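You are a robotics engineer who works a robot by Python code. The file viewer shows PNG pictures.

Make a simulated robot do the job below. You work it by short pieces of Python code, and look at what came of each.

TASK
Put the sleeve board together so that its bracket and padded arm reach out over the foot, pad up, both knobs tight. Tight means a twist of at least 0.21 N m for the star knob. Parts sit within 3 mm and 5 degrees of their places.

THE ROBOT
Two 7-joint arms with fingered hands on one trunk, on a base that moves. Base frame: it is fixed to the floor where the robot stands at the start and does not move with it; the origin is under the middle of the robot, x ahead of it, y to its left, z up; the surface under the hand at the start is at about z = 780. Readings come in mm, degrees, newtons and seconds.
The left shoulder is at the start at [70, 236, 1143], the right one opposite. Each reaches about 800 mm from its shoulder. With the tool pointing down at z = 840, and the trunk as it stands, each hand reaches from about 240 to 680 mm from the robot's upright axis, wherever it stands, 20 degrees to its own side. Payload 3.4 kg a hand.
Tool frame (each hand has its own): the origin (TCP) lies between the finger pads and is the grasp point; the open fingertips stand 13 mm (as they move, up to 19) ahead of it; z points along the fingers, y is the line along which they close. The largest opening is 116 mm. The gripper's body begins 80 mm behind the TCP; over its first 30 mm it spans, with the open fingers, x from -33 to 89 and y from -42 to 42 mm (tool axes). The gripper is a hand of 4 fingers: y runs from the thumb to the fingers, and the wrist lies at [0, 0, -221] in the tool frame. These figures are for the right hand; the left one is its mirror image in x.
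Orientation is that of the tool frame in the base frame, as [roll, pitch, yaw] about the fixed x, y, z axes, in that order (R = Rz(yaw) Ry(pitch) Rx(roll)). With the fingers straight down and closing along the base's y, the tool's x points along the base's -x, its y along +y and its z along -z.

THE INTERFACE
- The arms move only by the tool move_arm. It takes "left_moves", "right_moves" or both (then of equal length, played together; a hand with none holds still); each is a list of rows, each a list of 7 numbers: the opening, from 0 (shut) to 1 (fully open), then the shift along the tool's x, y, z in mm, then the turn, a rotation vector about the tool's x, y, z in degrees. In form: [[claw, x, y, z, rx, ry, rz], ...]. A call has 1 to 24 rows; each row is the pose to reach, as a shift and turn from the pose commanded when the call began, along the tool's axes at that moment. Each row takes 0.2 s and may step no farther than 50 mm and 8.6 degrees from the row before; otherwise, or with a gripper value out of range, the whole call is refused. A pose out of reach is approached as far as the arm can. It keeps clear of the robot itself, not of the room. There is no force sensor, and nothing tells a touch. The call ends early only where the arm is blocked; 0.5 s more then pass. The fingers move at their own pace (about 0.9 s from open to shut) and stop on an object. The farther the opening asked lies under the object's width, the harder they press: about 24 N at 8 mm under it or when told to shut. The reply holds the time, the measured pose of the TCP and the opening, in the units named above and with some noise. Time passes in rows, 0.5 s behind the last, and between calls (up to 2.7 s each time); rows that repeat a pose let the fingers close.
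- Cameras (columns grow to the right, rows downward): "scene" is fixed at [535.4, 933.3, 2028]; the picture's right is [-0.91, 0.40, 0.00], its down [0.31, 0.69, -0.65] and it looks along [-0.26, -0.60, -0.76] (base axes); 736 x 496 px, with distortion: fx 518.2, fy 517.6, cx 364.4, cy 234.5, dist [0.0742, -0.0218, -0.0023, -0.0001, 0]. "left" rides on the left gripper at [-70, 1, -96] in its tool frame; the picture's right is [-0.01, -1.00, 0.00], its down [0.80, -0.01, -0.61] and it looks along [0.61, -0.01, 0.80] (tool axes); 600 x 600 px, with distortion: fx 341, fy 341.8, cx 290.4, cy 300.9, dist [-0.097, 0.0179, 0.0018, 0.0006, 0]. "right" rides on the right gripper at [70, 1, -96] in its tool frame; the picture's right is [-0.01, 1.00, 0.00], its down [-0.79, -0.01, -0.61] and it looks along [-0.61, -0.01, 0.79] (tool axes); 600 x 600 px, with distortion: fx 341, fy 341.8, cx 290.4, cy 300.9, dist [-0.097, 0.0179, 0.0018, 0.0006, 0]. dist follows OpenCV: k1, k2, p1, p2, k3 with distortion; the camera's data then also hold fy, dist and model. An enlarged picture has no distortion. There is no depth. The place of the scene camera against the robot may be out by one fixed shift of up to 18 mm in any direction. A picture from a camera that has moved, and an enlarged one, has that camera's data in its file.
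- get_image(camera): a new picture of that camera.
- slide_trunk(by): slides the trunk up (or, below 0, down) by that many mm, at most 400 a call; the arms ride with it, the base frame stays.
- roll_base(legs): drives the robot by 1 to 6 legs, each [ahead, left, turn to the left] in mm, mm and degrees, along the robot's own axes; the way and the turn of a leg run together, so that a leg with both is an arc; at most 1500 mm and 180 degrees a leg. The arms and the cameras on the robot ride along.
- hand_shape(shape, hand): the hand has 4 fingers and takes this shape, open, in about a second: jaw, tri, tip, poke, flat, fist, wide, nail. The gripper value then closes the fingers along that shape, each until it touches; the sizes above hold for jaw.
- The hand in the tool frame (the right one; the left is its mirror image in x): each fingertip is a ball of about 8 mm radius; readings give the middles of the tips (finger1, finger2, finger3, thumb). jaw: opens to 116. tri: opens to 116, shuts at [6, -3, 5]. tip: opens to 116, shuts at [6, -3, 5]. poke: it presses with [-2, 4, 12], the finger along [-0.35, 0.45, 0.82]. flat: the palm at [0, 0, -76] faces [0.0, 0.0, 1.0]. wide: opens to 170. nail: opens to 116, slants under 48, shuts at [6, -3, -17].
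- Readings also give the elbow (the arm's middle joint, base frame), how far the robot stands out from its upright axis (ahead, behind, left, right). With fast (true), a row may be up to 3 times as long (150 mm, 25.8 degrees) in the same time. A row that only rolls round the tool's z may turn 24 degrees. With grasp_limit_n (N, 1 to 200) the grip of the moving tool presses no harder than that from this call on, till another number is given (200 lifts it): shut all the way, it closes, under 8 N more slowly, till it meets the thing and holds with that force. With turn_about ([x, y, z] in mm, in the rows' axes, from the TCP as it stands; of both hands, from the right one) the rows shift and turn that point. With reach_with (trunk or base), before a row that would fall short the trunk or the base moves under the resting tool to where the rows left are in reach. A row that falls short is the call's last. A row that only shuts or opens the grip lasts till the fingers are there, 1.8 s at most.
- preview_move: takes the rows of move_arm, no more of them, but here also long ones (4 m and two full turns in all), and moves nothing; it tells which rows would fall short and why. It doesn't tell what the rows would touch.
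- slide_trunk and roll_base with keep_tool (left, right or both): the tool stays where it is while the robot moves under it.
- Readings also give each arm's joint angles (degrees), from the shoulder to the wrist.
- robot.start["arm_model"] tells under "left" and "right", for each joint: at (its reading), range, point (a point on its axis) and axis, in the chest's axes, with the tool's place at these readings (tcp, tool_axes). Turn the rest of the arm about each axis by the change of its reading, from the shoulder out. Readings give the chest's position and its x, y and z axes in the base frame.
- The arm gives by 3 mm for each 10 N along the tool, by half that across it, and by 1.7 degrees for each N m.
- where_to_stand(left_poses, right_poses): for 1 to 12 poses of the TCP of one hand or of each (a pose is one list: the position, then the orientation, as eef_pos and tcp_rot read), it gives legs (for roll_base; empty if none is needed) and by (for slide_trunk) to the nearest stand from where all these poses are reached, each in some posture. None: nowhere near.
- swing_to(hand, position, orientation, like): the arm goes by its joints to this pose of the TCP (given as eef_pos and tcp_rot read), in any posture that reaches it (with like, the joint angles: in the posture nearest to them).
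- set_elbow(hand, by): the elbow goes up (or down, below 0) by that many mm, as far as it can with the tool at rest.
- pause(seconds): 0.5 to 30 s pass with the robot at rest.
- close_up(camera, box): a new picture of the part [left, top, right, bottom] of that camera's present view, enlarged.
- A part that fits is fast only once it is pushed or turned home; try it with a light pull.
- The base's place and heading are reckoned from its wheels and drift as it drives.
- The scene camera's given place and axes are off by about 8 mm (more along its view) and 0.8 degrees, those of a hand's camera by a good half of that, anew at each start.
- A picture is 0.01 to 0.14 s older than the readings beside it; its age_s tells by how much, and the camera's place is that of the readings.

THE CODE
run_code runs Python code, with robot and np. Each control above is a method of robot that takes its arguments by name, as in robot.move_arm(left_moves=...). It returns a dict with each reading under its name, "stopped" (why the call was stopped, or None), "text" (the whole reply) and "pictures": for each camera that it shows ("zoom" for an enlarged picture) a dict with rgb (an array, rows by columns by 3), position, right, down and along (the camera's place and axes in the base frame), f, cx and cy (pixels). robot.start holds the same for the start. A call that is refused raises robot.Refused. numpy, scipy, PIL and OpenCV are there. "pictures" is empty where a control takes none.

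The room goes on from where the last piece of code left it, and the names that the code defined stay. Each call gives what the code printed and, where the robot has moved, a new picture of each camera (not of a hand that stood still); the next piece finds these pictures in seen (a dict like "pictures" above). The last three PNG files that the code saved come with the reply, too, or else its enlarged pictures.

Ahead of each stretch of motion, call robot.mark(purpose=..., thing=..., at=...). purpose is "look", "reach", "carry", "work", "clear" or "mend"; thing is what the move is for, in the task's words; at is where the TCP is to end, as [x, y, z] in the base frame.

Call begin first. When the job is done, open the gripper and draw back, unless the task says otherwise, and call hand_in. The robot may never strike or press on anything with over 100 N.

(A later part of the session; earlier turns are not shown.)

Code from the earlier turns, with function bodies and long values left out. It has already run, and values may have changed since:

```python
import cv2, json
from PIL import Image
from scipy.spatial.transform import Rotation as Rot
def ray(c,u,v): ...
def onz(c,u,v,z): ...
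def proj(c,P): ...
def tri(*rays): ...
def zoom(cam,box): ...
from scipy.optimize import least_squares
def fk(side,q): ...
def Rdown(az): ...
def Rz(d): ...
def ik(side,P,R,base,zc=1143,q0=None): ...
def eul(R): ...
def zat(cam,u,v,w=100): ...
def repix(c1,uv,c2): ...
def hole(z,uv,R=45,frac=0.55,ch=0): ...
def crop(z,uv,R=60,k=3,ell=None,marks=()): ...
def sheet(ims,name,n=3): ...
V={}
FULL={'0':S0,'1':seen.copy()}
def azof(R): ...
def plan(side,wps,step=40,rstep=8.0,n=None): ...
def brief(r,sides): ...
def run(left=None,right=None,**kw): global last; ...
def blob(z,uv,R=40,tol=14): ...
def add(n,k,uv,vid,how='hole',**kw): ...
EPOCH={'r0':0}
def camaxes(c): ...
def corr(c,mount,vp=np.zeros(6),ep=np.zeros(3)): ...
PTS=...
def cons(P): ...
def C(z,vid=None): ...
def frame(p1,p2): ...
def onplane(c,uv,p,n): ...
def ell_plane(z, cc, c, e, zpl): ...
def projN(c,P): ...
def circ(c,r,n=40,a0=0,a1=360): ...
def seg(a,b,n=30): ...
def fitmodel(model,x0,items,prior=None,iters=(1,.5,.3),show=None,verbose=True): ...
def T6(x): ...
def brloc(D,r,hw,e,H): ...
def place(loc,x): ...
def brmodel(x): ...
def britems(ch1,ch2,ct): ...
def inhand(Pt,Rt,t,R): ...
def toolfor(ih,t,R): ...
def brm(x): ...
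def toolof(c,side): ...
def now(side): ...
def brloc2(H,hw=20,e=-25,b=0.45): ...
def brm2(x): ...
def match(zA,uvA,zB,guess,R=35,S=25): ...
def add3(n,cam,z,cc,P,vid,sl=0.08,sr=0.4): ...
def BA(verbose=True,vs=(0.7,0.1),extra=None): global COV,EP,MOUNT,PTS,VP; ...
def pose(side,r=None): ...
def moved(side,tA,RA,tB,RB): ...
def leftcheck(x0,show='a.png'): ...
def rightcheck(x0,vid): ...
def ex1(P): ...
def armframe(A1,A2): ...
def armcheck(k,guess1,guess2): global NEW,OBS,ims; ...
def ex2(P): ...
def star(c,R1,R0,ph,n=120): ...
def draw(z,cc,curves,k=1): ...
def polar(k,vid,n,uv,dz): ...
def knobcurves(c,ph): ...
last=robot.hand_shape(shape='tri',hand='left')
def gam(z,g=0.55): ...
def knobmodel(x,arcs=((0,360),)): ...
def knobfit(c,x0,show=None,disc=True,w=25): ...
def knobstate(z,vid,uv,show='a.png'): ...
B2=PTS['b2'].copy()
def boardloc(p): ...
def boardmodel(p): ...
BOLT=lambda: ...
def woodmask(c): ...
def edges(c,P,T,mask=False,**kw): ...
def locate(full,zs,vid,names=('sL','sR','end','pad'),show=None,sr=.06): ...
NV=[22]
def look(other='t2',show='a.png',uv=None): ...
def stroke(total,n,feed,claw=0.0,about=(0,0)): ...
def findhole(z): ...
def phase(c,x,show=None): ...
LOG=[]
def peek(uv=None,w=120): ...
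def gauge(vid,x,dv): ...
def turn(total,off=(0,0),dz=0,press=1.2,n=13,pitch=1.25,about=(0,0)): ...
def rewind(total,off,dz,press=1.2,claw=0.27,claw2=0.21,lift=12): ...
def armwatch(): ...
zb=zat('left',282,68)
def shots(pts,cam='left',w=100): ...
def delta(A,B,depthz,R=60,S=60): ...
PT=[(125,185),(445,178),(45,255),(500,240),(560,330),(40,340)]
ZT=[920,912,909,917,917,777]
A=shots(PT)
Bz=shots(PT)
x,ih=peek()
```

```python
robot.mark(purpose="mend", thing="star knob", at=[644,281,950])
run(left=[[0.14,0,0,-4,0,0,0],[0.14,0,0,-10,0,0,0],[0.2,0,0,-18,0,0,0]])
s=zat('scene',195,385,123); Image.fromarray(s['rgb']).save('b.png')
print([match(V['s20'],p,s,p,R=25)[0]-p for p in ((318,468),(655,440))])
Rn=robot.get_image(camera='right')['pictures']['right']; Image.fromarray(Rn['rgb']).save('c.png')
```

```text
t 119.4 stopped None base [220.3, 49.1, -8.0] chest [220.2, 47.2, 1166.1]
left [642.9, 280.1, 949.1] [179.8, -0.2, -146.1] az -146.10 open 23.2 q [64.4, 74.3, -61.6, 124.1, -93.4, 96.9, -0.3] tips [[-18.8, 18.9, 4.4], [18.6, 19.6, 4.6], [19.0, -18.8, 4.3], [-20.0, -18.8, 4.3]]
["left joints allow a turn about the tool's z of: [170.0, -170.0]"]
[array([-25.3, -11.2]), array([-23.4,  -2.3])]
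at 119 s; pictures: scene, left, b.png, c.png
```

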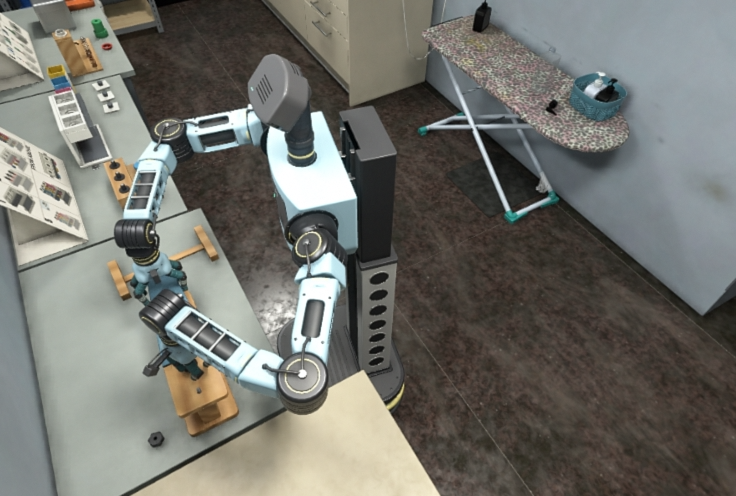

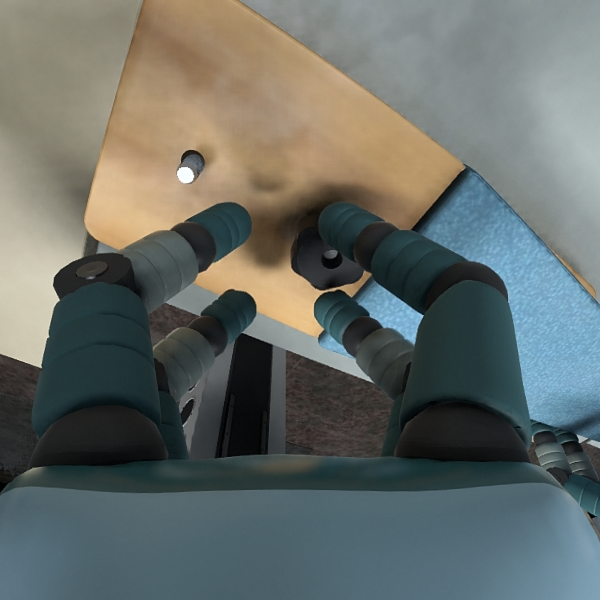

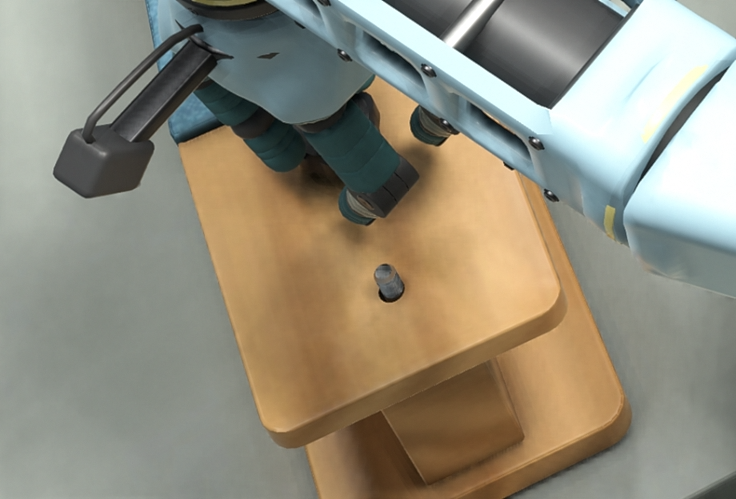

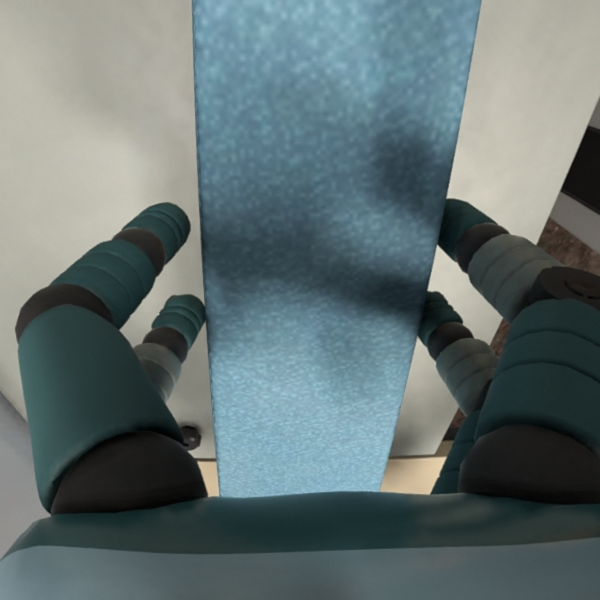

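```python
NV[0]=50; ims=[];NEW=[]
V['l45']=robot.get_image(camera='left')['pictures']['left']; V['l45']['cam']='left'
V['l45b']=zat('left',188,168); V['l45k']=zat('left',328,255); V['s45']=s; V['s45f']=zat('scene',180,310,160)
add('b2','l45b',repix(V['l45'],(185,175),V['l45b']),'l45','blob',R=75,tol=35)
sheet([V['l45b']['rgb'],gam(V['l45k'])],'a.png',2); Image.fromarray(V['s45f']['rgb']).save('b.png')
cb=C(V['l45b']); nb2=onz(cb,*NEW[0][3],B2[2]); nk=onz(C(V['l45']),331,258,B2[2]+5.85); NEW=[]
print(nb2,nk,np.linalg.norm((nb2-nk)[:2]),azof(frame(nb2,nk)[1]))
cs=C(V['s45']); print('scene b2',onz(cs,384,271,B2[2]),'before',onz(cs,424,298,B2[2]))
print('foot corner',onz(cs,622,420,798),'before',onz(cs,661,437,798))
for s_ in ('right',): print(last['right_eef_pos'],last['right_tcp_rot'],last['right_fingertips'],last['right_opening'])
```

```text
b2 l45b [294.6 349.8] [ 83.6 101.1 135.9]
[649.9 327.8 922.8] [654.  264.7 928.6] 63.21226077462582 -86.24439812759357
scene b2 [649.7 327.3 922.8] before [638.8 343.7 922.8]
foot corner [592.3 359.7 798. ] before [580.2 372.7 798. ]
[670.2, 12.7, 910.9] [-179.8, 0.1, -84.8] [[18.6, 46.9, 5.1], [-18.9, 46.7, 4.5], [-18.7, -47.1, 3.6], [19.1, -46.4, 5.0]] 78.2
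at 119 s; pictures: a.png, b.png
```

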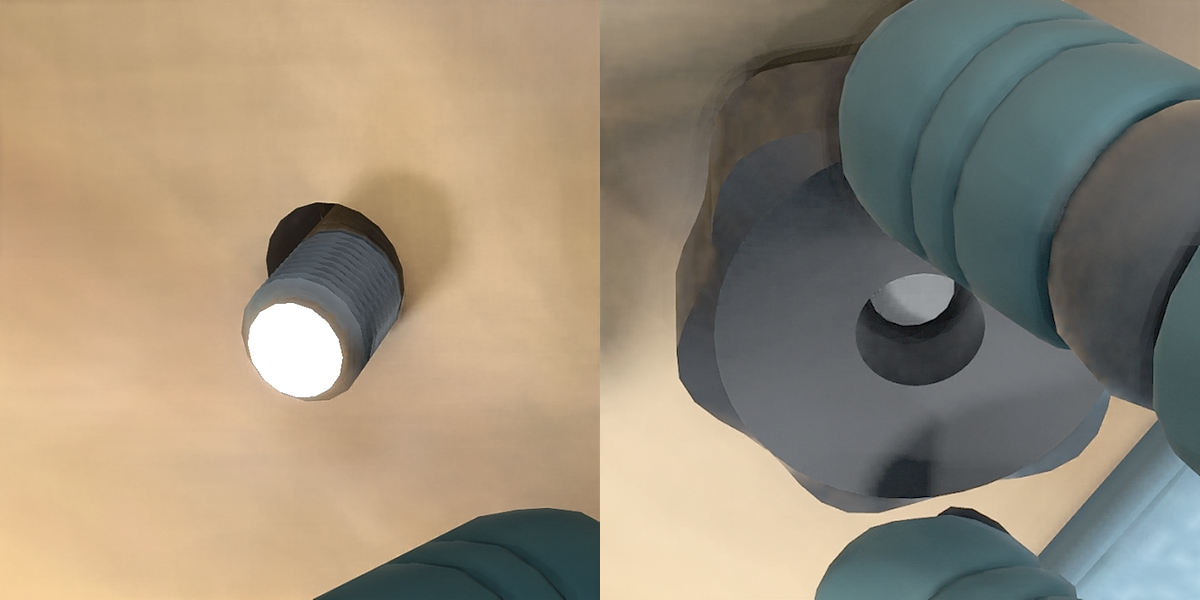

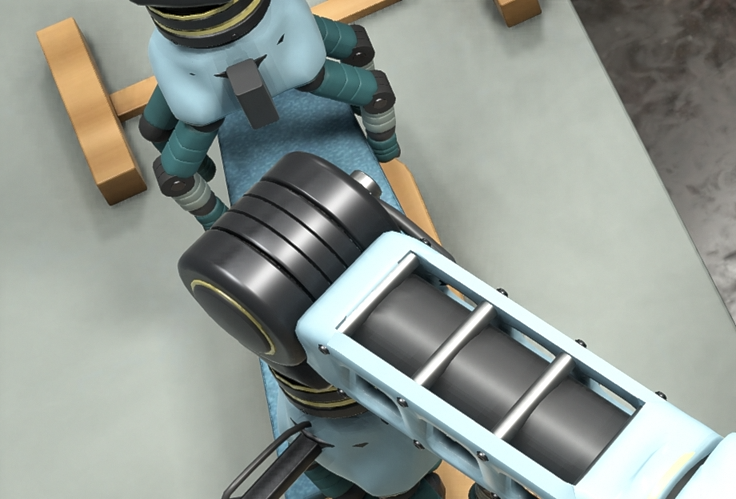

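```python
K2=PTS['k2'].copy(); Rk=Rdown(254.5); Pt,Rt=pose('left')
robot.mark(purpose="reach", thing="star knob", at=[float(v) for v in K2])
rl=plan('left',[(Pt+[15,6,18],Rdown(220),0.24,20),((760,332,955),Rdown(248),0.28,36),(K2+[2,0,110],Rk,0.28,30),(K2+[0,0,45],Rk,0.27,33),(K2+[0,0,24],Rk,0.27,11)])
rr=[[0.6,0,0,0,0,0,0],[0.0,0,0,0,0,0,0]]
print(len(rl),robot.preview_move(left_moves=rl)['text']); run(left=rl,right=rr)
```

```text
12 every row is in reach
left fingertips at the last pose, as now bent (base frame): [[765.0, 359.0, 817.0], [754.0, 323.0, 817.0], [791.0, 313.0, 818.0], [801.0, 349.0, 818.0]]
t 123.0 stopped None base [220.4, 49.1, -8.0] chest [220.5, 46.8, 1166.5]
left [777.7, 335.4, 820.7] [-179.7, 0.0, -105.8] az -105.80 open 31.8 q [59.2, 56.9, -68.3, 81.3, -105.6, 82.6, 14.3] tips [[-18.4, 23.2, 5.2], [18.8, 24.0, 4.4], [18.3, -24.5, 4.0], [-19.3, -23.7, 5.3]]
right [670.0, 12.4, 910.8] [-179.8, 0.1, -84.9] az -84.90 open 64.5 q [86.9, 10.6, -92.4, 85.5, -93.0, 86.5, 62.1] tips [[18.6, 41.3, 4.7], [-19.9, 42.9, 5.5], [-18.7, -42.0, 5.9], [18.9, -37.6, 4.0]]
["left joints allow a turn about the tool's z of: [180.0, -160.0]", "right joints allow a turn about the tool's z of: [110.0, -230.0]"]
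at 123 s; pictures: scene, right, left
```

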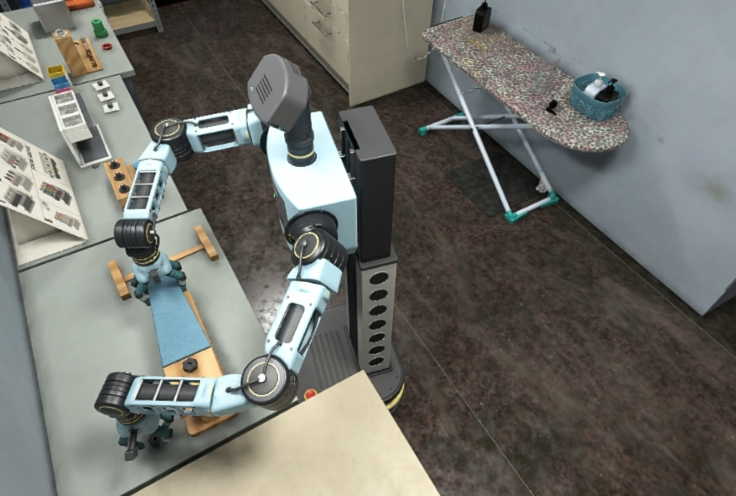

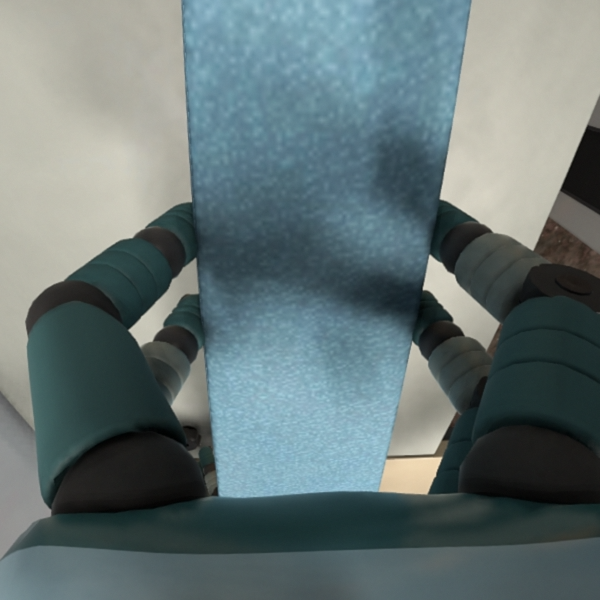

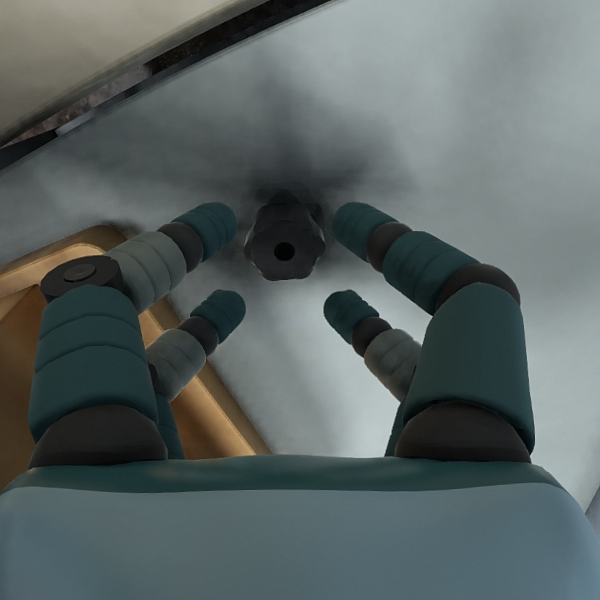

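```python
V['l46z']=zat('left',285,244); c=C(V['l46z']); Pt,Rt=pose('left')
x=knobfit(c,np.r_[onz(c,*repix(seen['left'],(284,251),V['l46z']),795.3),0,0]); ph=phase(c,x)
with np.printoptions(precision=2): print(x,Rt.T@(x[:3]-Pt),ph,(ph-azof(Rt))%60,eul(Rt))
Image.fromarray(draw(V['l46z'],c,knobcurves(x[:3],ph))).save('a.png')
V['s46']=zat('scene',195,375,123); Image.fromarray(gam(V['s46'],.7)).save('b.png')
```

```text
[('hole', 48, -1.2, 0.2), ('disc', 88, 0.0, 0.8)]
[776.55 337.01 796.14  -0.15  -0.07] [-0.    0.5  24.37] 48.5 34.23695228402926 [-179.85316948011885, -0.006631180326724113, -105.73695228402926]
at 123 s; pictures: a.png, b.png
```

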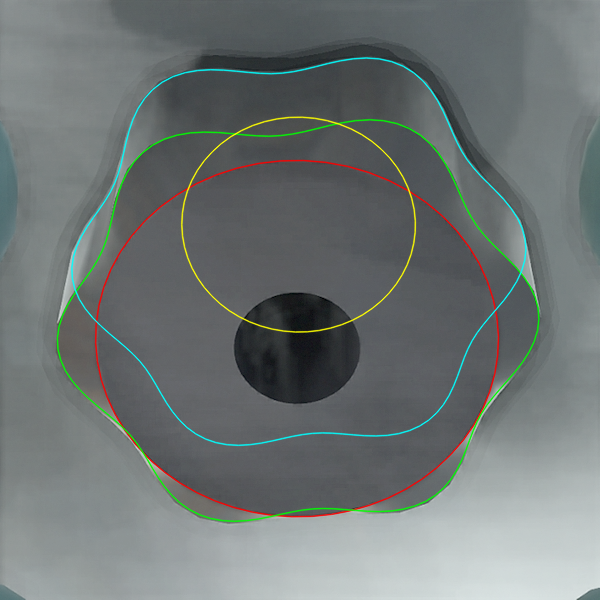

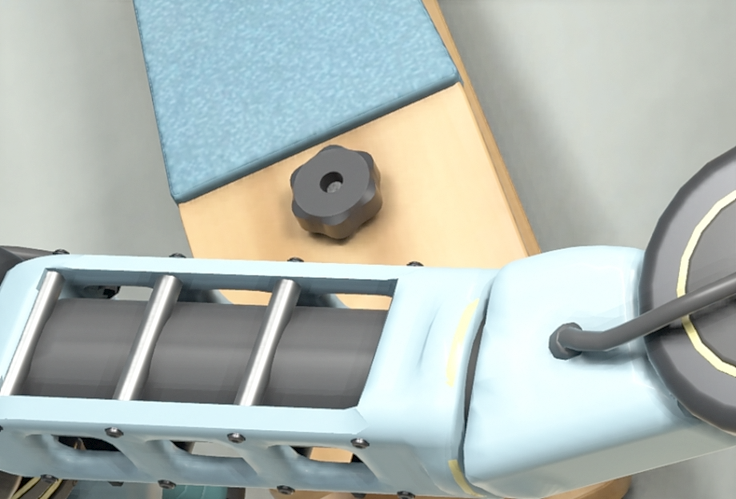

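```python
run(left=[[0.27,0.4,0.4,12,0,0,0],[0.27,0.4,0.4,20,0,0,0],[0.27,0.4,0.4,24,0,0,0],[0.0,0.4,0.4,24,0,0,0]])
V['l47z']=zat('left',285,278,100); c=C(V['l47z']); Pt,Rt=pose('left')
x=knobfit(c,np.r_[onz(c,*findhole(V['l47z']),Pt[2]+2),0,0],'a.png'); ph=phase(c,x)
with np.printoptions(precision=2): print(x,Rt.T@(x[:3]-Pt),ph,(ph-azof(Rt))%60,eul(Rt))
cs=C(V['s46']); print(onz(cs,331,182,928.7))
```

```text
t 125.3 stopped None base [220.4, 49.1, -8.0] chest [220.6, 46.8, 1166.5]
left [779.0, 336.3, 797.1] [-179.7, 0.0, -105.8] az -105.80 open 8.7 q [57.4, 55.4, -69.1, 79.0, -106.6, 79.9, 13.8] tips [[-18.9, 4.5, 2.5], [18.9, 4.3, 3.0], [19.3, -4.9, 0.7], [-20.9, -8.6, 2.5]]
["left joints allow a turn about the tool's z of: [180.0, -160.0]"]
[('hole', 48, -1.2, 0.2), ('disc', 86, 0.2, 1.1)]
[781.14 336.04 798.31  -1.24   1.63] [-1.68 -2.51 -1.58] 1.5 47.26447914207232 [-179.8895604231798, -0.017992040718731037, -105.76447914207232]
[653.8 263.5 928.7]
at 125 s; pictures: scene, left, a.png
```

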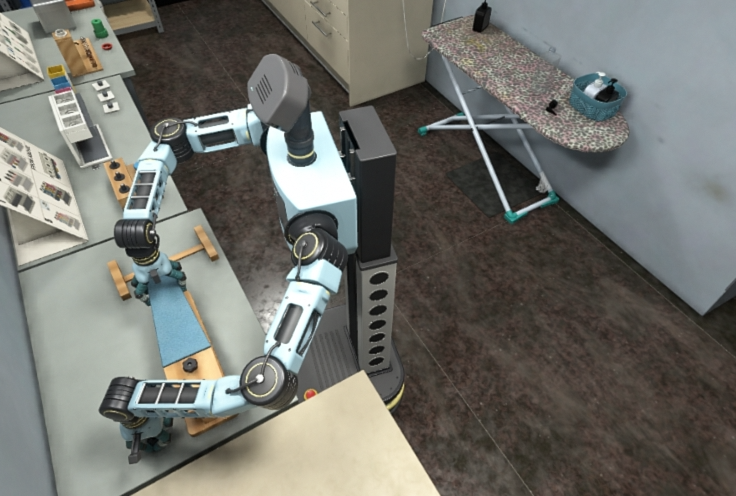

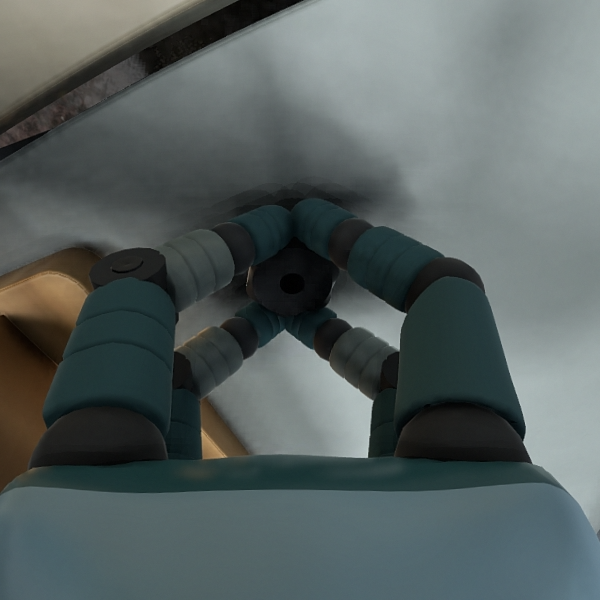

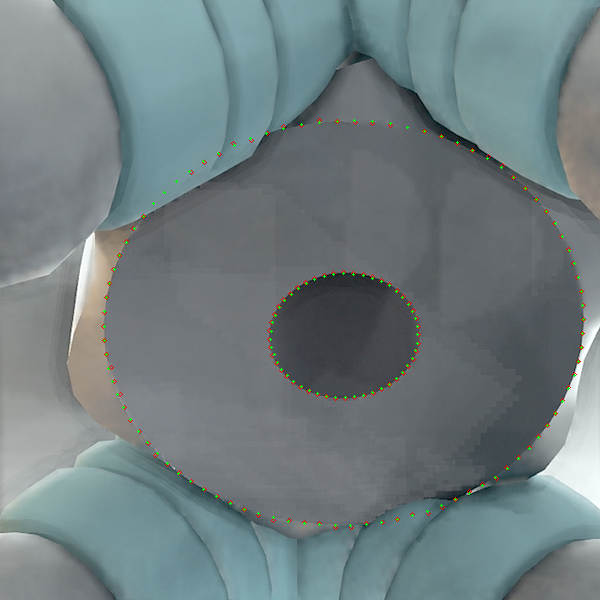

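```python
Pt,Rt=pose('left'); nb=np.array([649.7,327.0,922.8])
robot.mark(purpose="carry", thing="star knob", at=[649.7,327.0,932.])
Rg=Rdown(-86); tgt=nb+[0,0,92]-Rg@[-1.7,-2.5,0]
rows=plan('left',[(Pt+[0,0,10],None,0),(Pt+[2,0,80],Rdown(257),0,28),((765,334,965),Rdown(263),0,36),((680,329,1016),Rdown(272),0,34),(tgt,Rg,0,18)])
print(len(rows),robot.preview_move(left_moves=rows)['text']); run(left=rows)
```

```text
12 every row is in reach
left fingertips at the last pose, as now bent (base frame): [[641.0, 344.0, 1014.0], [643.0, 306.0, 1014.0], [654.0, 307.0, 1015.0], [654.0, 347.0, 1013.0]]
t 128.3 stopped None base [220.4, 49.1, -8.0] chest [220.2, 47.0, 1166.5]
left [646.2, 325.5, 1016.6] [-180.0, -0.1, -85.9] az -85.90 open 0.7 q [69.4, 80.1, -54.2, 120.8, -85.1, 105.0, 52.3] tips [[-19.5, -1.2, -0.9], [19.5, -1.7, 0.6], [18.4, -9.3, 4.0], [-21.5, -2.8, 2.6]]
["left joints allow a turn about the tool's z of: [220.0, -120.0]"]
at 128 s; pictures: scene, left
```

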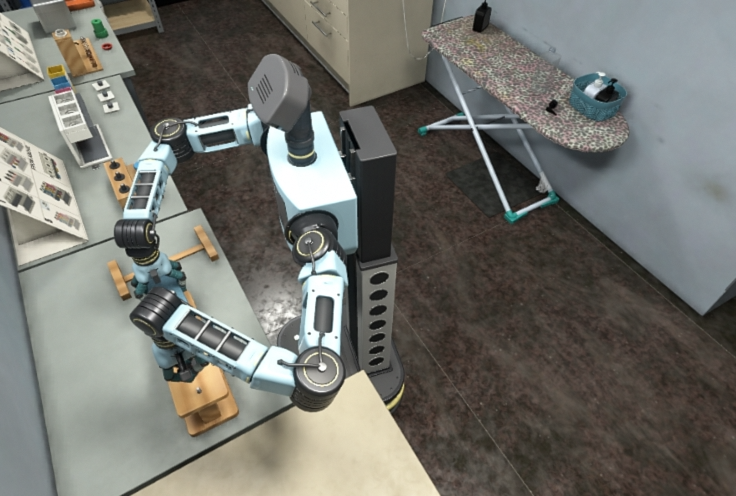

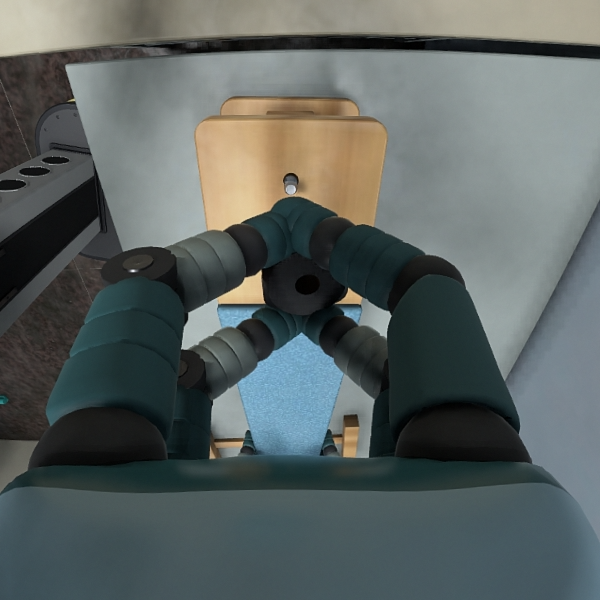

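```python
FULL['48']=seen.copy(); F48=FULL['48']['left']; F48['cam']='left'
V['l48z']=zat('left',304,280,100); V['l48b']=zat('left',291,182); V['l48w']=zat('left',298,270,170); V['s48']=zat('scene',195,385,123)
c=C(V['l48z']); Pt,Rt=pose('left')
xk=knobfit(c,np.r_[onz(c,*repix(F48,(307,285),V['l48z']),Pt[2]+2),0,0],'a.png'); ph=phase(c,xk)
with np.printoptions(precision=2): print(xk,Rt.T@(xk[:3]-Pt),ph,(ph-azof(Rt))%60,Pt,eul(Rt))
sheet([V['l48b']['rgb'],gam(V['l48w'])],'b.png',2); Image.fromarray(gam(V['s48'],.7)).save('c.png')
```

```text
[('hole', 48, -1.2, 0.7), ('disc', 72, 0.2, 1.1)]
[ 655.8   329.4  1020.96    2.2     7.72] [-2.13 -7.8  -2.83] 22.5 48.30382504247305 [ 648.17  326.71 1018.12] [-179.97828233115357, -0.016062694098974522, -85.80382504247306]
at 128 s; pictures: a.png, b.png, c.png
```

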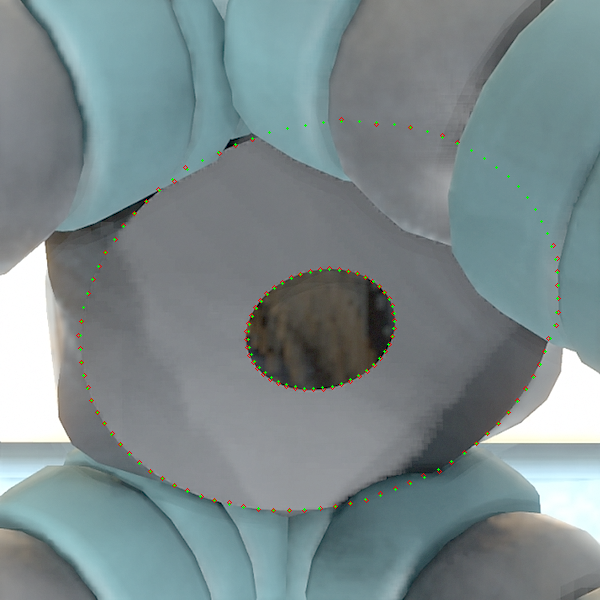

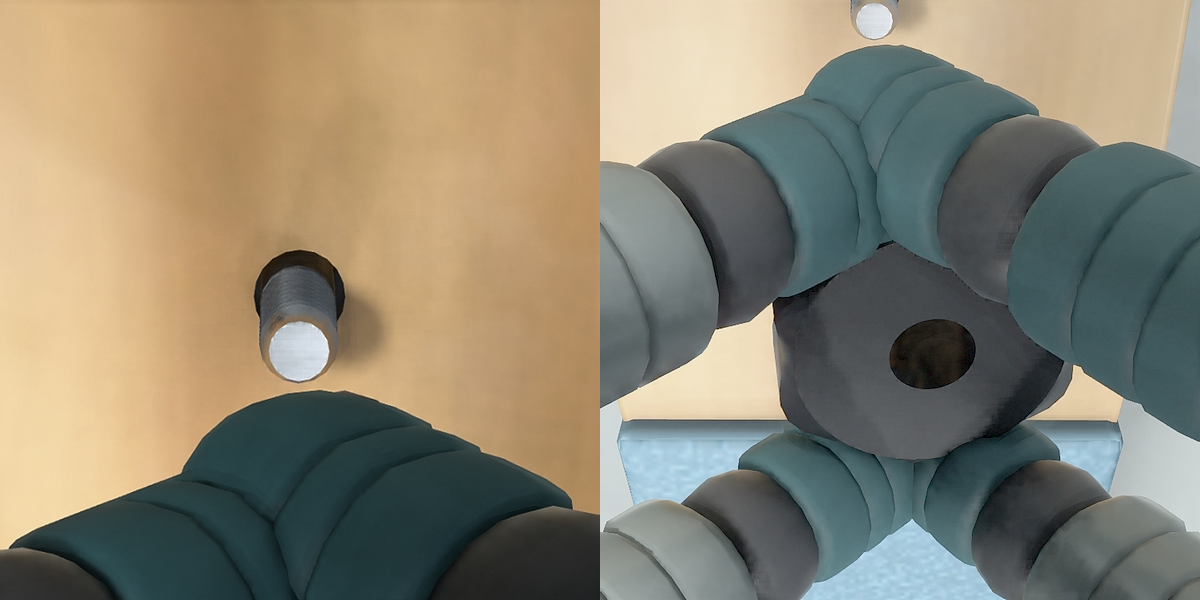

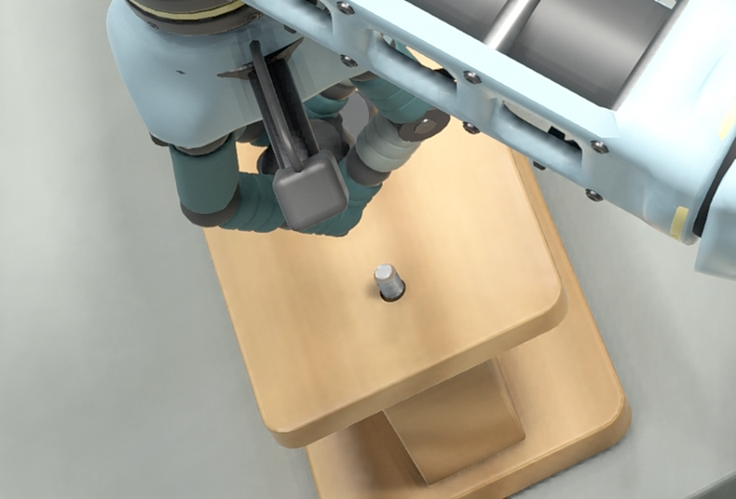

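```python
cb=C(V['l48b']); uvb,e=blob(V['l48b'],(299,350),R=55,tol=40); B2=onz(cb,*uvb,922.8); print(uvb,e,B2)
Fb=Rz(-86.3); ob=B2.copy(); B1=B2+Fb@[64,0,0]; BOLT=lambda: B2
def woodmask(c):
    if '_wm' not in c:
        hsv=cv2.cvtColor(cv2.GaussianBlur(c['rgb'],(0,0),0.8),cv2.COLOR_RGB2HSV)
        wood=((hsv[...,0]>8)&(hsv[...,0]<24)&(hsv[...,1]>75)&(hsv[...,2]>70)).astype(np.uint8)
        fing=((hsv[...,0]>70)&(hsv[...,0]<100)&(hsv[...,2]<120)&(hsv[...,1]>60))|(hsv[...,2]<50)
        c['_wm']=cv2.dilate(wood,np.ones((7,7),np.uint8))&(1-cv2.dilate(fing.astype(np.uint8),np.ones((11,11),np.uint8)))
    return c['_wm']
def boardloc(p):
    zt=-14.0
    return {'sL':seg((-20,p[0]+p[4]*-20,zt),(92,p[0]+p[4]*92,zt),70),'sR':seg((-20,p[1]+p[4]*-20,zt),(92,p[1]+p[4]*92,zt),70),'end':seg((p[2]+42*p[4],-42,zt),(p[2]-42*p[4],42,zt),40),
            'pad':seg((p[3]+50*p[4],-50,-13.2),(p[3]-50*p[4],50,-13.2),40),'t2':circ((0,0,0),2.97,36)}
c48=C(F48)
BP=fitmodel(boardmodel,[55.5,-55,-35.5,95,0],[(c48,e,dict(w=4,sm=0.6,sig=0.3,mask=True,ming=4)) for e in ('sL','sR','end','pad')],prior=lambda p:np.array([(p[3]-95)/2]),iters=(1.5,1,.6,.5),show='a.png')
with np.printoptions(precision=3): print(BP)
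Rk_=Rot.from_euler('xyz',[xk[3],xk[4],0],degrees=True).as_matrix()
Pg,Rg=moved('left',xk[:3],Rk_,B2+[0,0,19+7],np.eye(3)); print(Pg,eul(Rg))
run(left=plan('left',[(Pg+[0,0,12],Rg,0,20),(Pg,None,0,6)]))
```

```text
[298.9 351. ] (57.51408767700195, 58.32880401611328, 80.32443237304688) [650.7 328.5 922.8]
[('sL', 29, -0.0, 0.0), ('sR', 35, -0.0, 0.2), ('end', 40, 0.0, 0.2)]
[ 55.323 -56.33  -35.691  95.      0.002]
[643.5 325.7 945.1] [-172.43600843327138, -2.7756625461055537, -85.83922328007709]
t 130.1 stopped None base [220.4, 49.1, -8.0] chest [220.0, 47.0, 1166.5]
left [641.8, 324.8, 941.8] [-172.4, -2.4, -86.1] az -86.10 open 0.0 q [59.2, 89.9, -60.2, 130.1, -95.3, 82.7, 52.5] tips [[-18.4, 2.0, 4.7], [19.5, -4.7, 0.0], [18.6, -10.1, 5.1], [-21.3, 0.7, 0.9]]
["left joints allow a turn about the tool's z of: [220.0, -120.0]"]
at 130 s; pictures: scene, left, a.png
```

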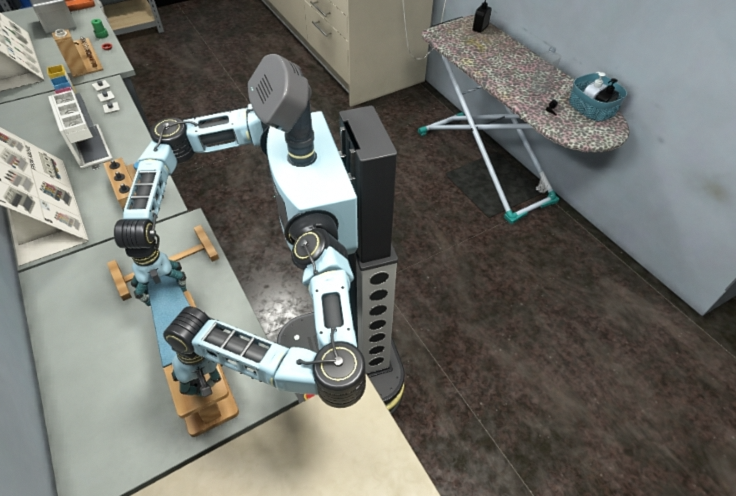

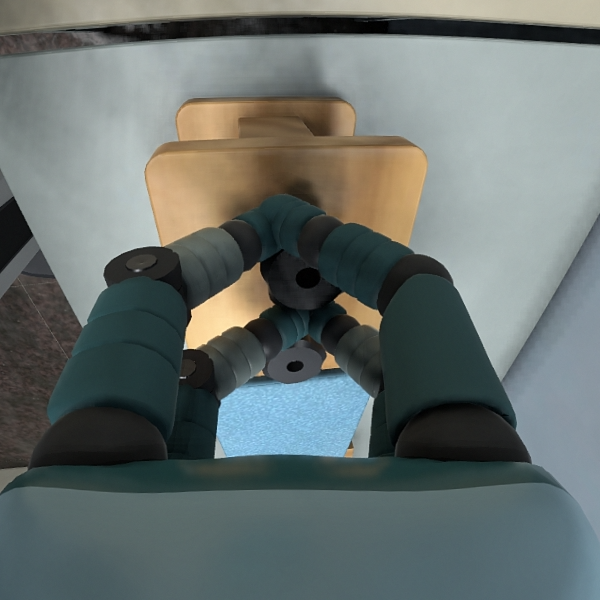

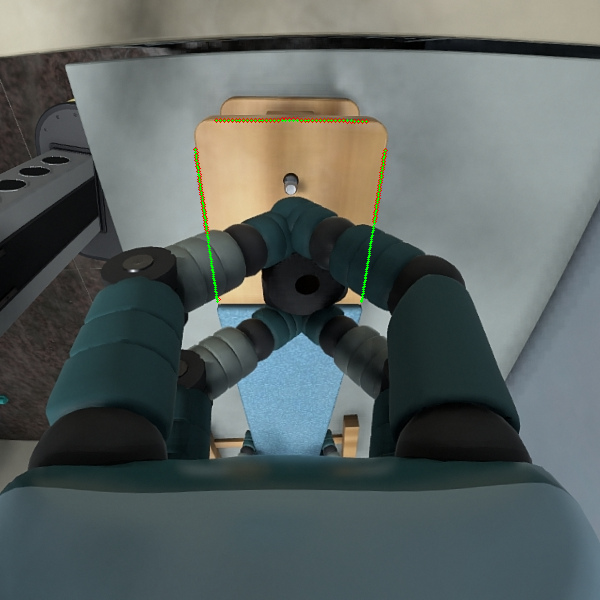

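```python
def look2(uvk,uv1=None):
    vid='l%d'%NV[0]; NV[0]+=1; EPOCH[vid]=2
    full=robot.get_image(camera='left')['pictures']['left']; full['cam']='left'; V[vid]=full
    z=V[vid+'z']=zat('left',uvk[0]-2,uvk[1]-4,100)
    locate(full,[],vid,names=('sL','sR','end'),show='b.png')
    c=C(z,vid); Pt,Rt=toolof(z,'left'); Pt=Pt+VP[vid][:3]
    x=knobfit(c,np.r_[onz(c,*repix(full,uvk,z),Pt[2]+2),0,0],'a.png'); Rk_=Rot.from_euler('xyz',[x[3],x[4],0],degrees=True).as_matrix()
    with np.printoptions(precision=2):
        print(x,'in hand',Rt.T@(x[:3]-Pt),'tool',Pt,'\ntop - tip',x[:3]-B2,'bottom - tip',x[:3]+Rk_@[0,0,-19]-B2)
        if uv1 is not None:
            z1=V[vid+'k']=zat('left',*uv1); c1=C(z1,vid); x1=knobfit(c1,np.r_[onz(c1,*repix(full,uv1,z1),928.7),0,0],'c.png',w=15)
            print('knob 1',x1,'from B2',Fb.T@(x1[:3]-B2),'on plane',Fb.T@(onz(c1,*proj(c1,x1[:3]),B2[2]+5.8)-B2))
    return x
xk=look2((308,278),(295,366))
```

```text
[('sL', 18, -0.0, 0.0), ('sR', 13, -0.0, 0.0), ('end', 40, -0.2, 1.4)]
view [1.16 0.66 0.02 0.   0.01 0.07]
[('hole', 48, -1.2, 0.4), ('disc', 60, 0.5, 0.9)]
[650.99 329.71 944.45  -2.46  -3.6 ] in hand [-3.4  -8.09 -0.54] tool [643.29 325.7  942.99] 
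top - tip [ 0.28  1.2  21.65] bottom - tip [1.47 0.38 2.7 ]
[('hole', 48, -0.5, 0.5), ('disc', 90, 0.2, 1.0)]
knob 1 [654.09 264.89 929.84  -0.02   0.24] from B2 [63.71 -0.73  7.04] on plane [65.23 -0.51  5.8 ]
at 130 s; pictures: b.png, a.png, c.png
```

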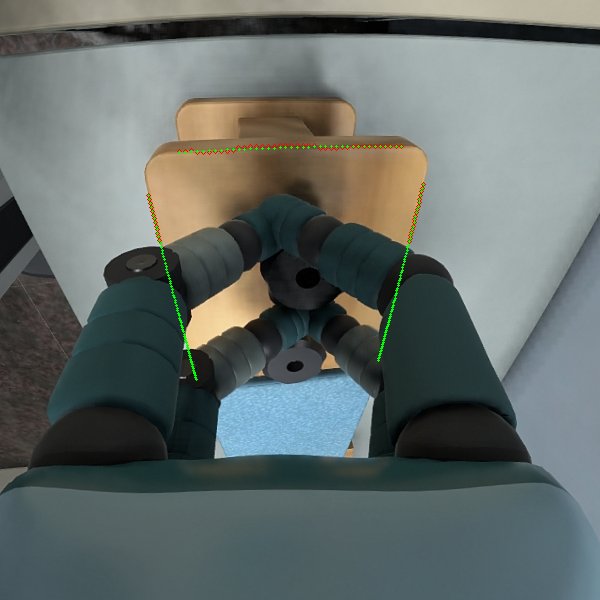

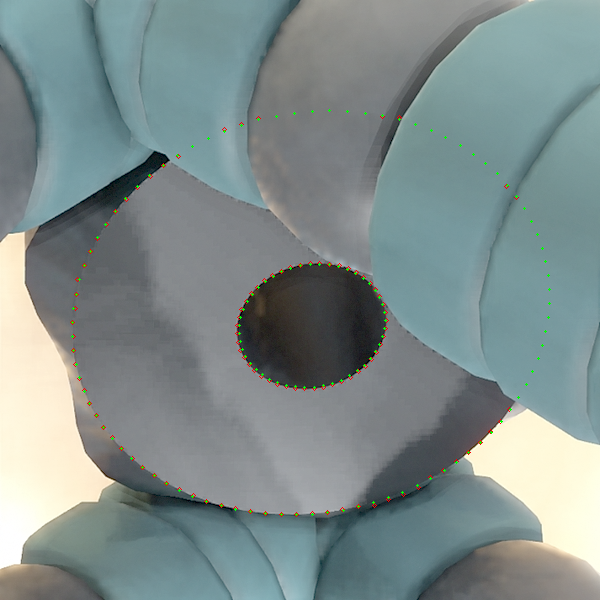

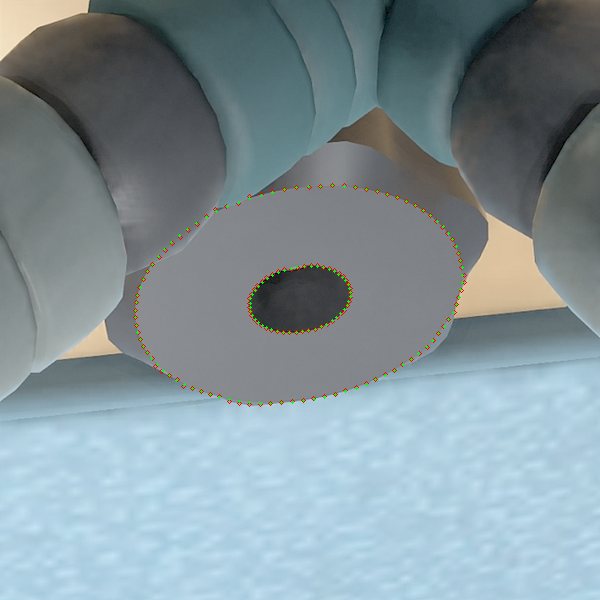

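```python
Rk_=Rot.from_euler('xyz',[xk[3],xk[4],0],degrees=True).as_matrix(); off=VP['l%d'%(NV[0]-1)][:3]
bot=xk[:3]+Rk_@[0,0,-19]-off
Pg,Rg=moved('left',bot,Rk_,bot+[-1.55,-0.25,0],Rot.from_euler('xyz',[-0.5,-0.5,0],degrees=True).as_matrix())
run(left=plan('left',[(Pg,Rg,0,50),(Pg+[0,0,-1],None,0),(Pg+[0,0,-9],None,0,2.7)]))
```

```text
t 131.5 stopped None base [220.4, 49.1, -7.9] chest [219.8, 46.2, 1166.9]
left [642.5, 322.9, 940.5] [-174.8, -0.2, -85.8] az -85.80 open 0.0 q [59.3, 86.0, -59.9, 127.9, -95.9, 87.6, 53.4] tips [[-19.5, 2.0, 4.2], [19.5, -4.7, 0.0], [18.6, -10.1, 5.1], [-23.2, 1.8, 1.4]]
["left joints allow a turn about the tool's z of: [220.0, -110.0]"]
at 131 s; pictures: scene
```

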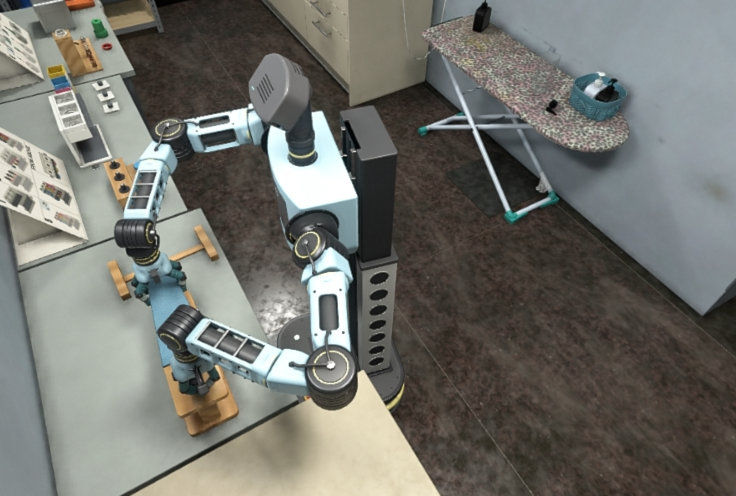

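```python
full=robot.get_image(camera='left')['pictures']['left']; Image.fromarray(gam(full,.7)).save('d.png')
xk=look2((308,280),(295,368))
Image.fromarray(gam(full,.7)).save('d.png')
```

```text
[('sL', 18, -0.0, 0.1), ('sR', 13, 0.0, 0.1), ('end', 40, -0.0, 1.3)]
view [-0.06  1.19  1.31  0.   -0.    0.01]
[('hole', 15, 0.1, 1.6), ('disc', 53, 0.1, 1.6)]
[656.72 310.34 911.07  -3.65   3.09] in hand [14.95 -9.79 30.91] tool [643.19 324.43 940.96] 
top - tip [  6.01 -18.17 -11.73] bottom - tip [  4.99 -19.38 -30.66]
[('hole', 48, -0.5, 0.9), ('disc', 90, 0.1, 1.0)]
knob 1 [653.92 265.15 929.96  -0.07   0.13] from B2 [63.44 -0.88  7.16] on plane [65.04 -0.7   5.8 ]
at 131 s; pictures: a.png, c.png, d.png
```

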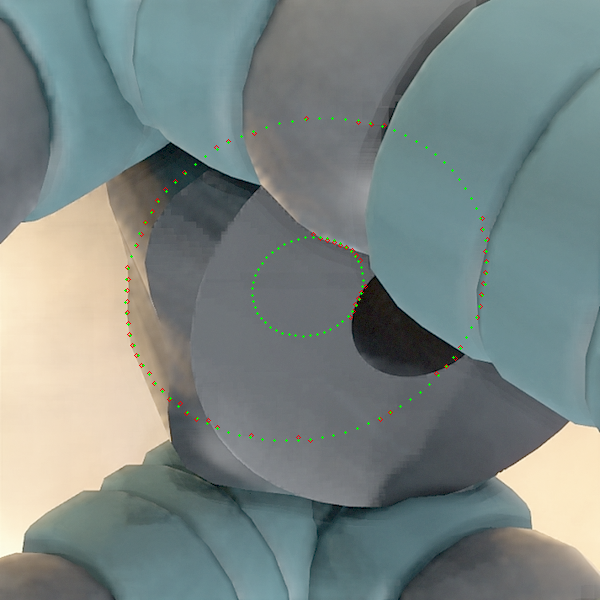

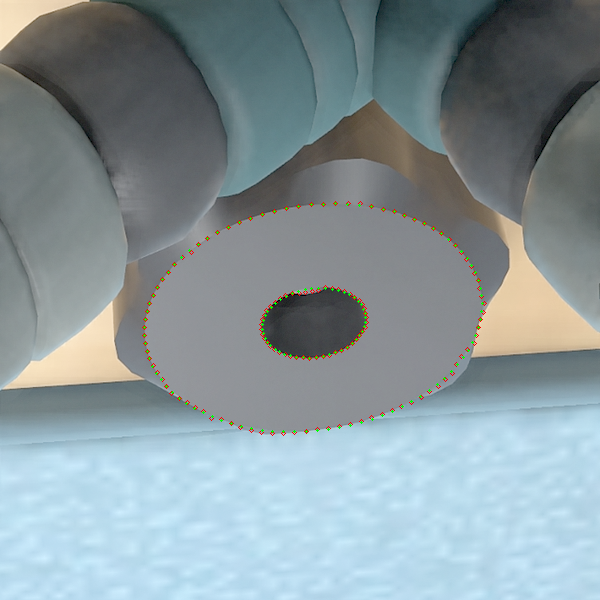

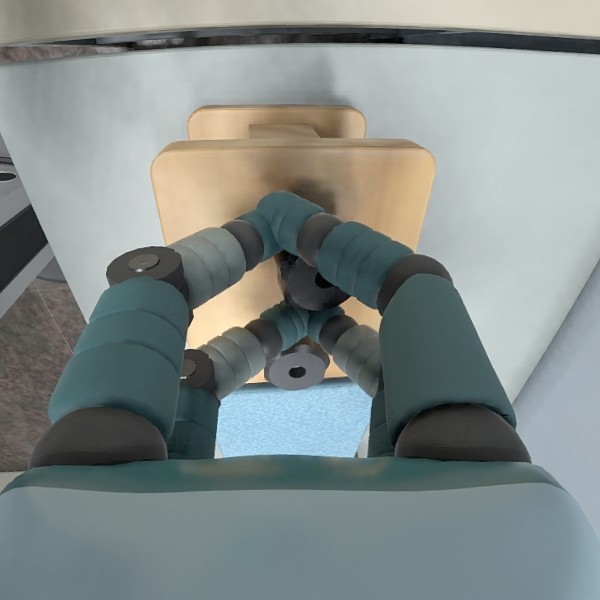

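```python
vid='l%d'%(NV[0]-1); z=V[vid+'z2']=zat('left',318,272,110); c=C(z,vid)
V['s52']=zat('scene',190,385,90); Image.fromarray(gam(V['s52'],.6)).save('b.png')
z0=V[vid+'z']; c0=C(z0,vid)
rim=[(232,208),(205,265),(192,340),(205,410),(255,465),(310,494),(380,507),(450,497),(510,468),(560,432)]
hol=[(372,278),(355,305),(353,330),(368,360),(400,375),(440,370),(462,356)]
def resk(x):
    t,R=T6(np.r_[x,0]); n=R[:,2]
    return np.array([np.linalg.norm(onplane(c0,uv,t,n)-t)-r for L,r in ((rim,14),(hol,4.3)) for uv in L])
for p0 in ((0,15),(0,-15),(10,25),(-10,25)):
    s=least_squares(resk,np.r_[onz(c0,425,315,942),p0]); t,R=T6(np.r_[s.x,0])
    with np.printoptions(precision=2): print(s.x,round(s.cost,3),'top',t-B2,'bottom',t+R@[0,0,-19]-B2)
s=least_squares(resk,np.r_[onz(c0,425,315,942),0,15]); xk=s.x; t,R=T6(np.r_[xk,0])
cur=[(P@R.T+t,col) for P,col in knobcurves([0,0,0],22)]+[(circ(B2,3)[0],(255,0,255))]
Image.fromarray(draw(z,c,cur)).save('a.png'); Image.fromarray(draw(V['s52'],C(V['s52']),cur)).save('c.png')
```

```text
[657.73 327.79 941.01  -3.75   6.4 ] 0.108 top [ 7.02 -0.72 18.21] bottom [ 4.91 -1.96 -0.63]
[657.73 327.79 941.01  -3.75   6.4 ] 0.108 top [ 7.02 -0.72 18.21] bottom [ 4.91 -1.96 -0.63]
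[657.73 327.79 941.01  -3.75   6.4 ] 0.108 top [ 7.02 -0.72 18.21] bottom [ 4.91 -1.96 -0.63]
[657.73 327.79 941.01  -3.75   6.4 ] 0.108 top [ 7.02 -0.72 18.21] bottom [ 4.91 -1.96 -0.63]
at 131 s; pictures: b.png, a.png, c.png
```

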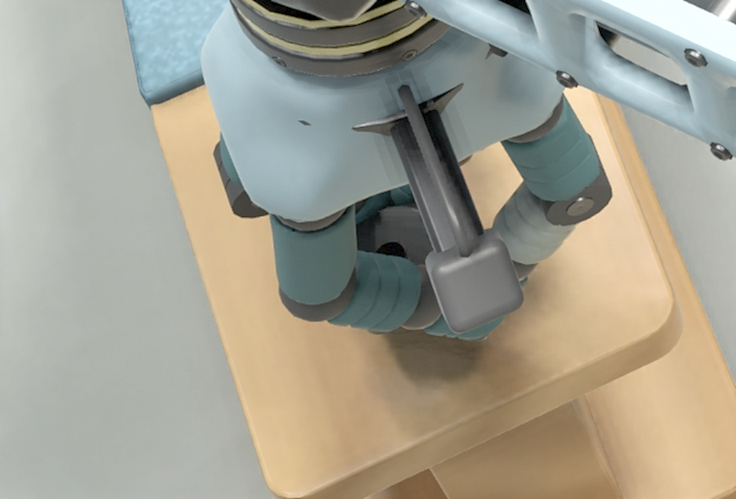

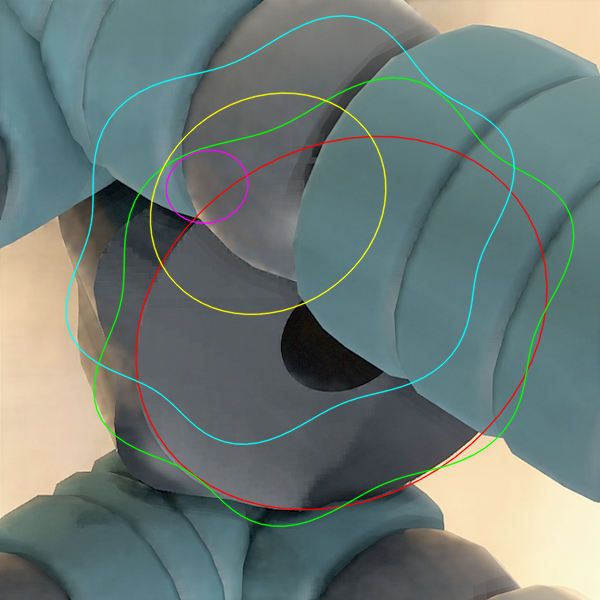

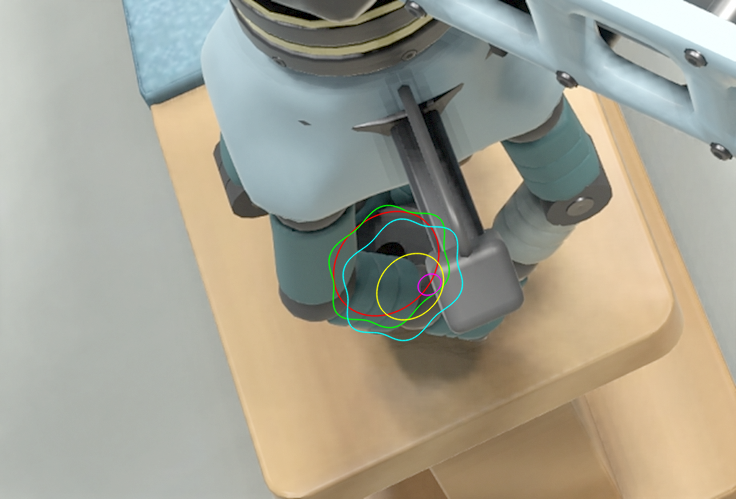

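```python
robot.mark(purpose="mend", thing="star knob", at=[638,327,932])
Pt,Rt=pose('left')
run(left=plan('left',[(Pt+[0,0,7],None,0),(Pt+[-2.2,1.1,8.3],None,0),(Pt+[-4.45,2.2,8.3],None,0)]))
full=robot.get_image(camera='left')['pictures']['left']; z=zat('left',318,276,110); sheet([gam(full,.7),gam(z,.5)],'a.png',2)
```

```text
t 132.6 stopped None base [220.4, 49.1, -8.0] chest [220.4, 47.8, 1167.7]
left [637.4, 323.9, 941.1] [-175.3, -0.4, -85.9] az -85.90 open 0.0 q [59.3, 87.4, -59.6, 128.8, -94.8, 87.4, 53.1] tips [[-19.0, 3.2, 3.6], [19.3, -3.6, 1.3], [18.6, -10.1, 5.1], [-22.8, 1.3, 0.4]]
["left joints allow a turn about the tool's z of: [220.0, -110.0]"]
at 133 s; pictures: scene, left, a.png
```

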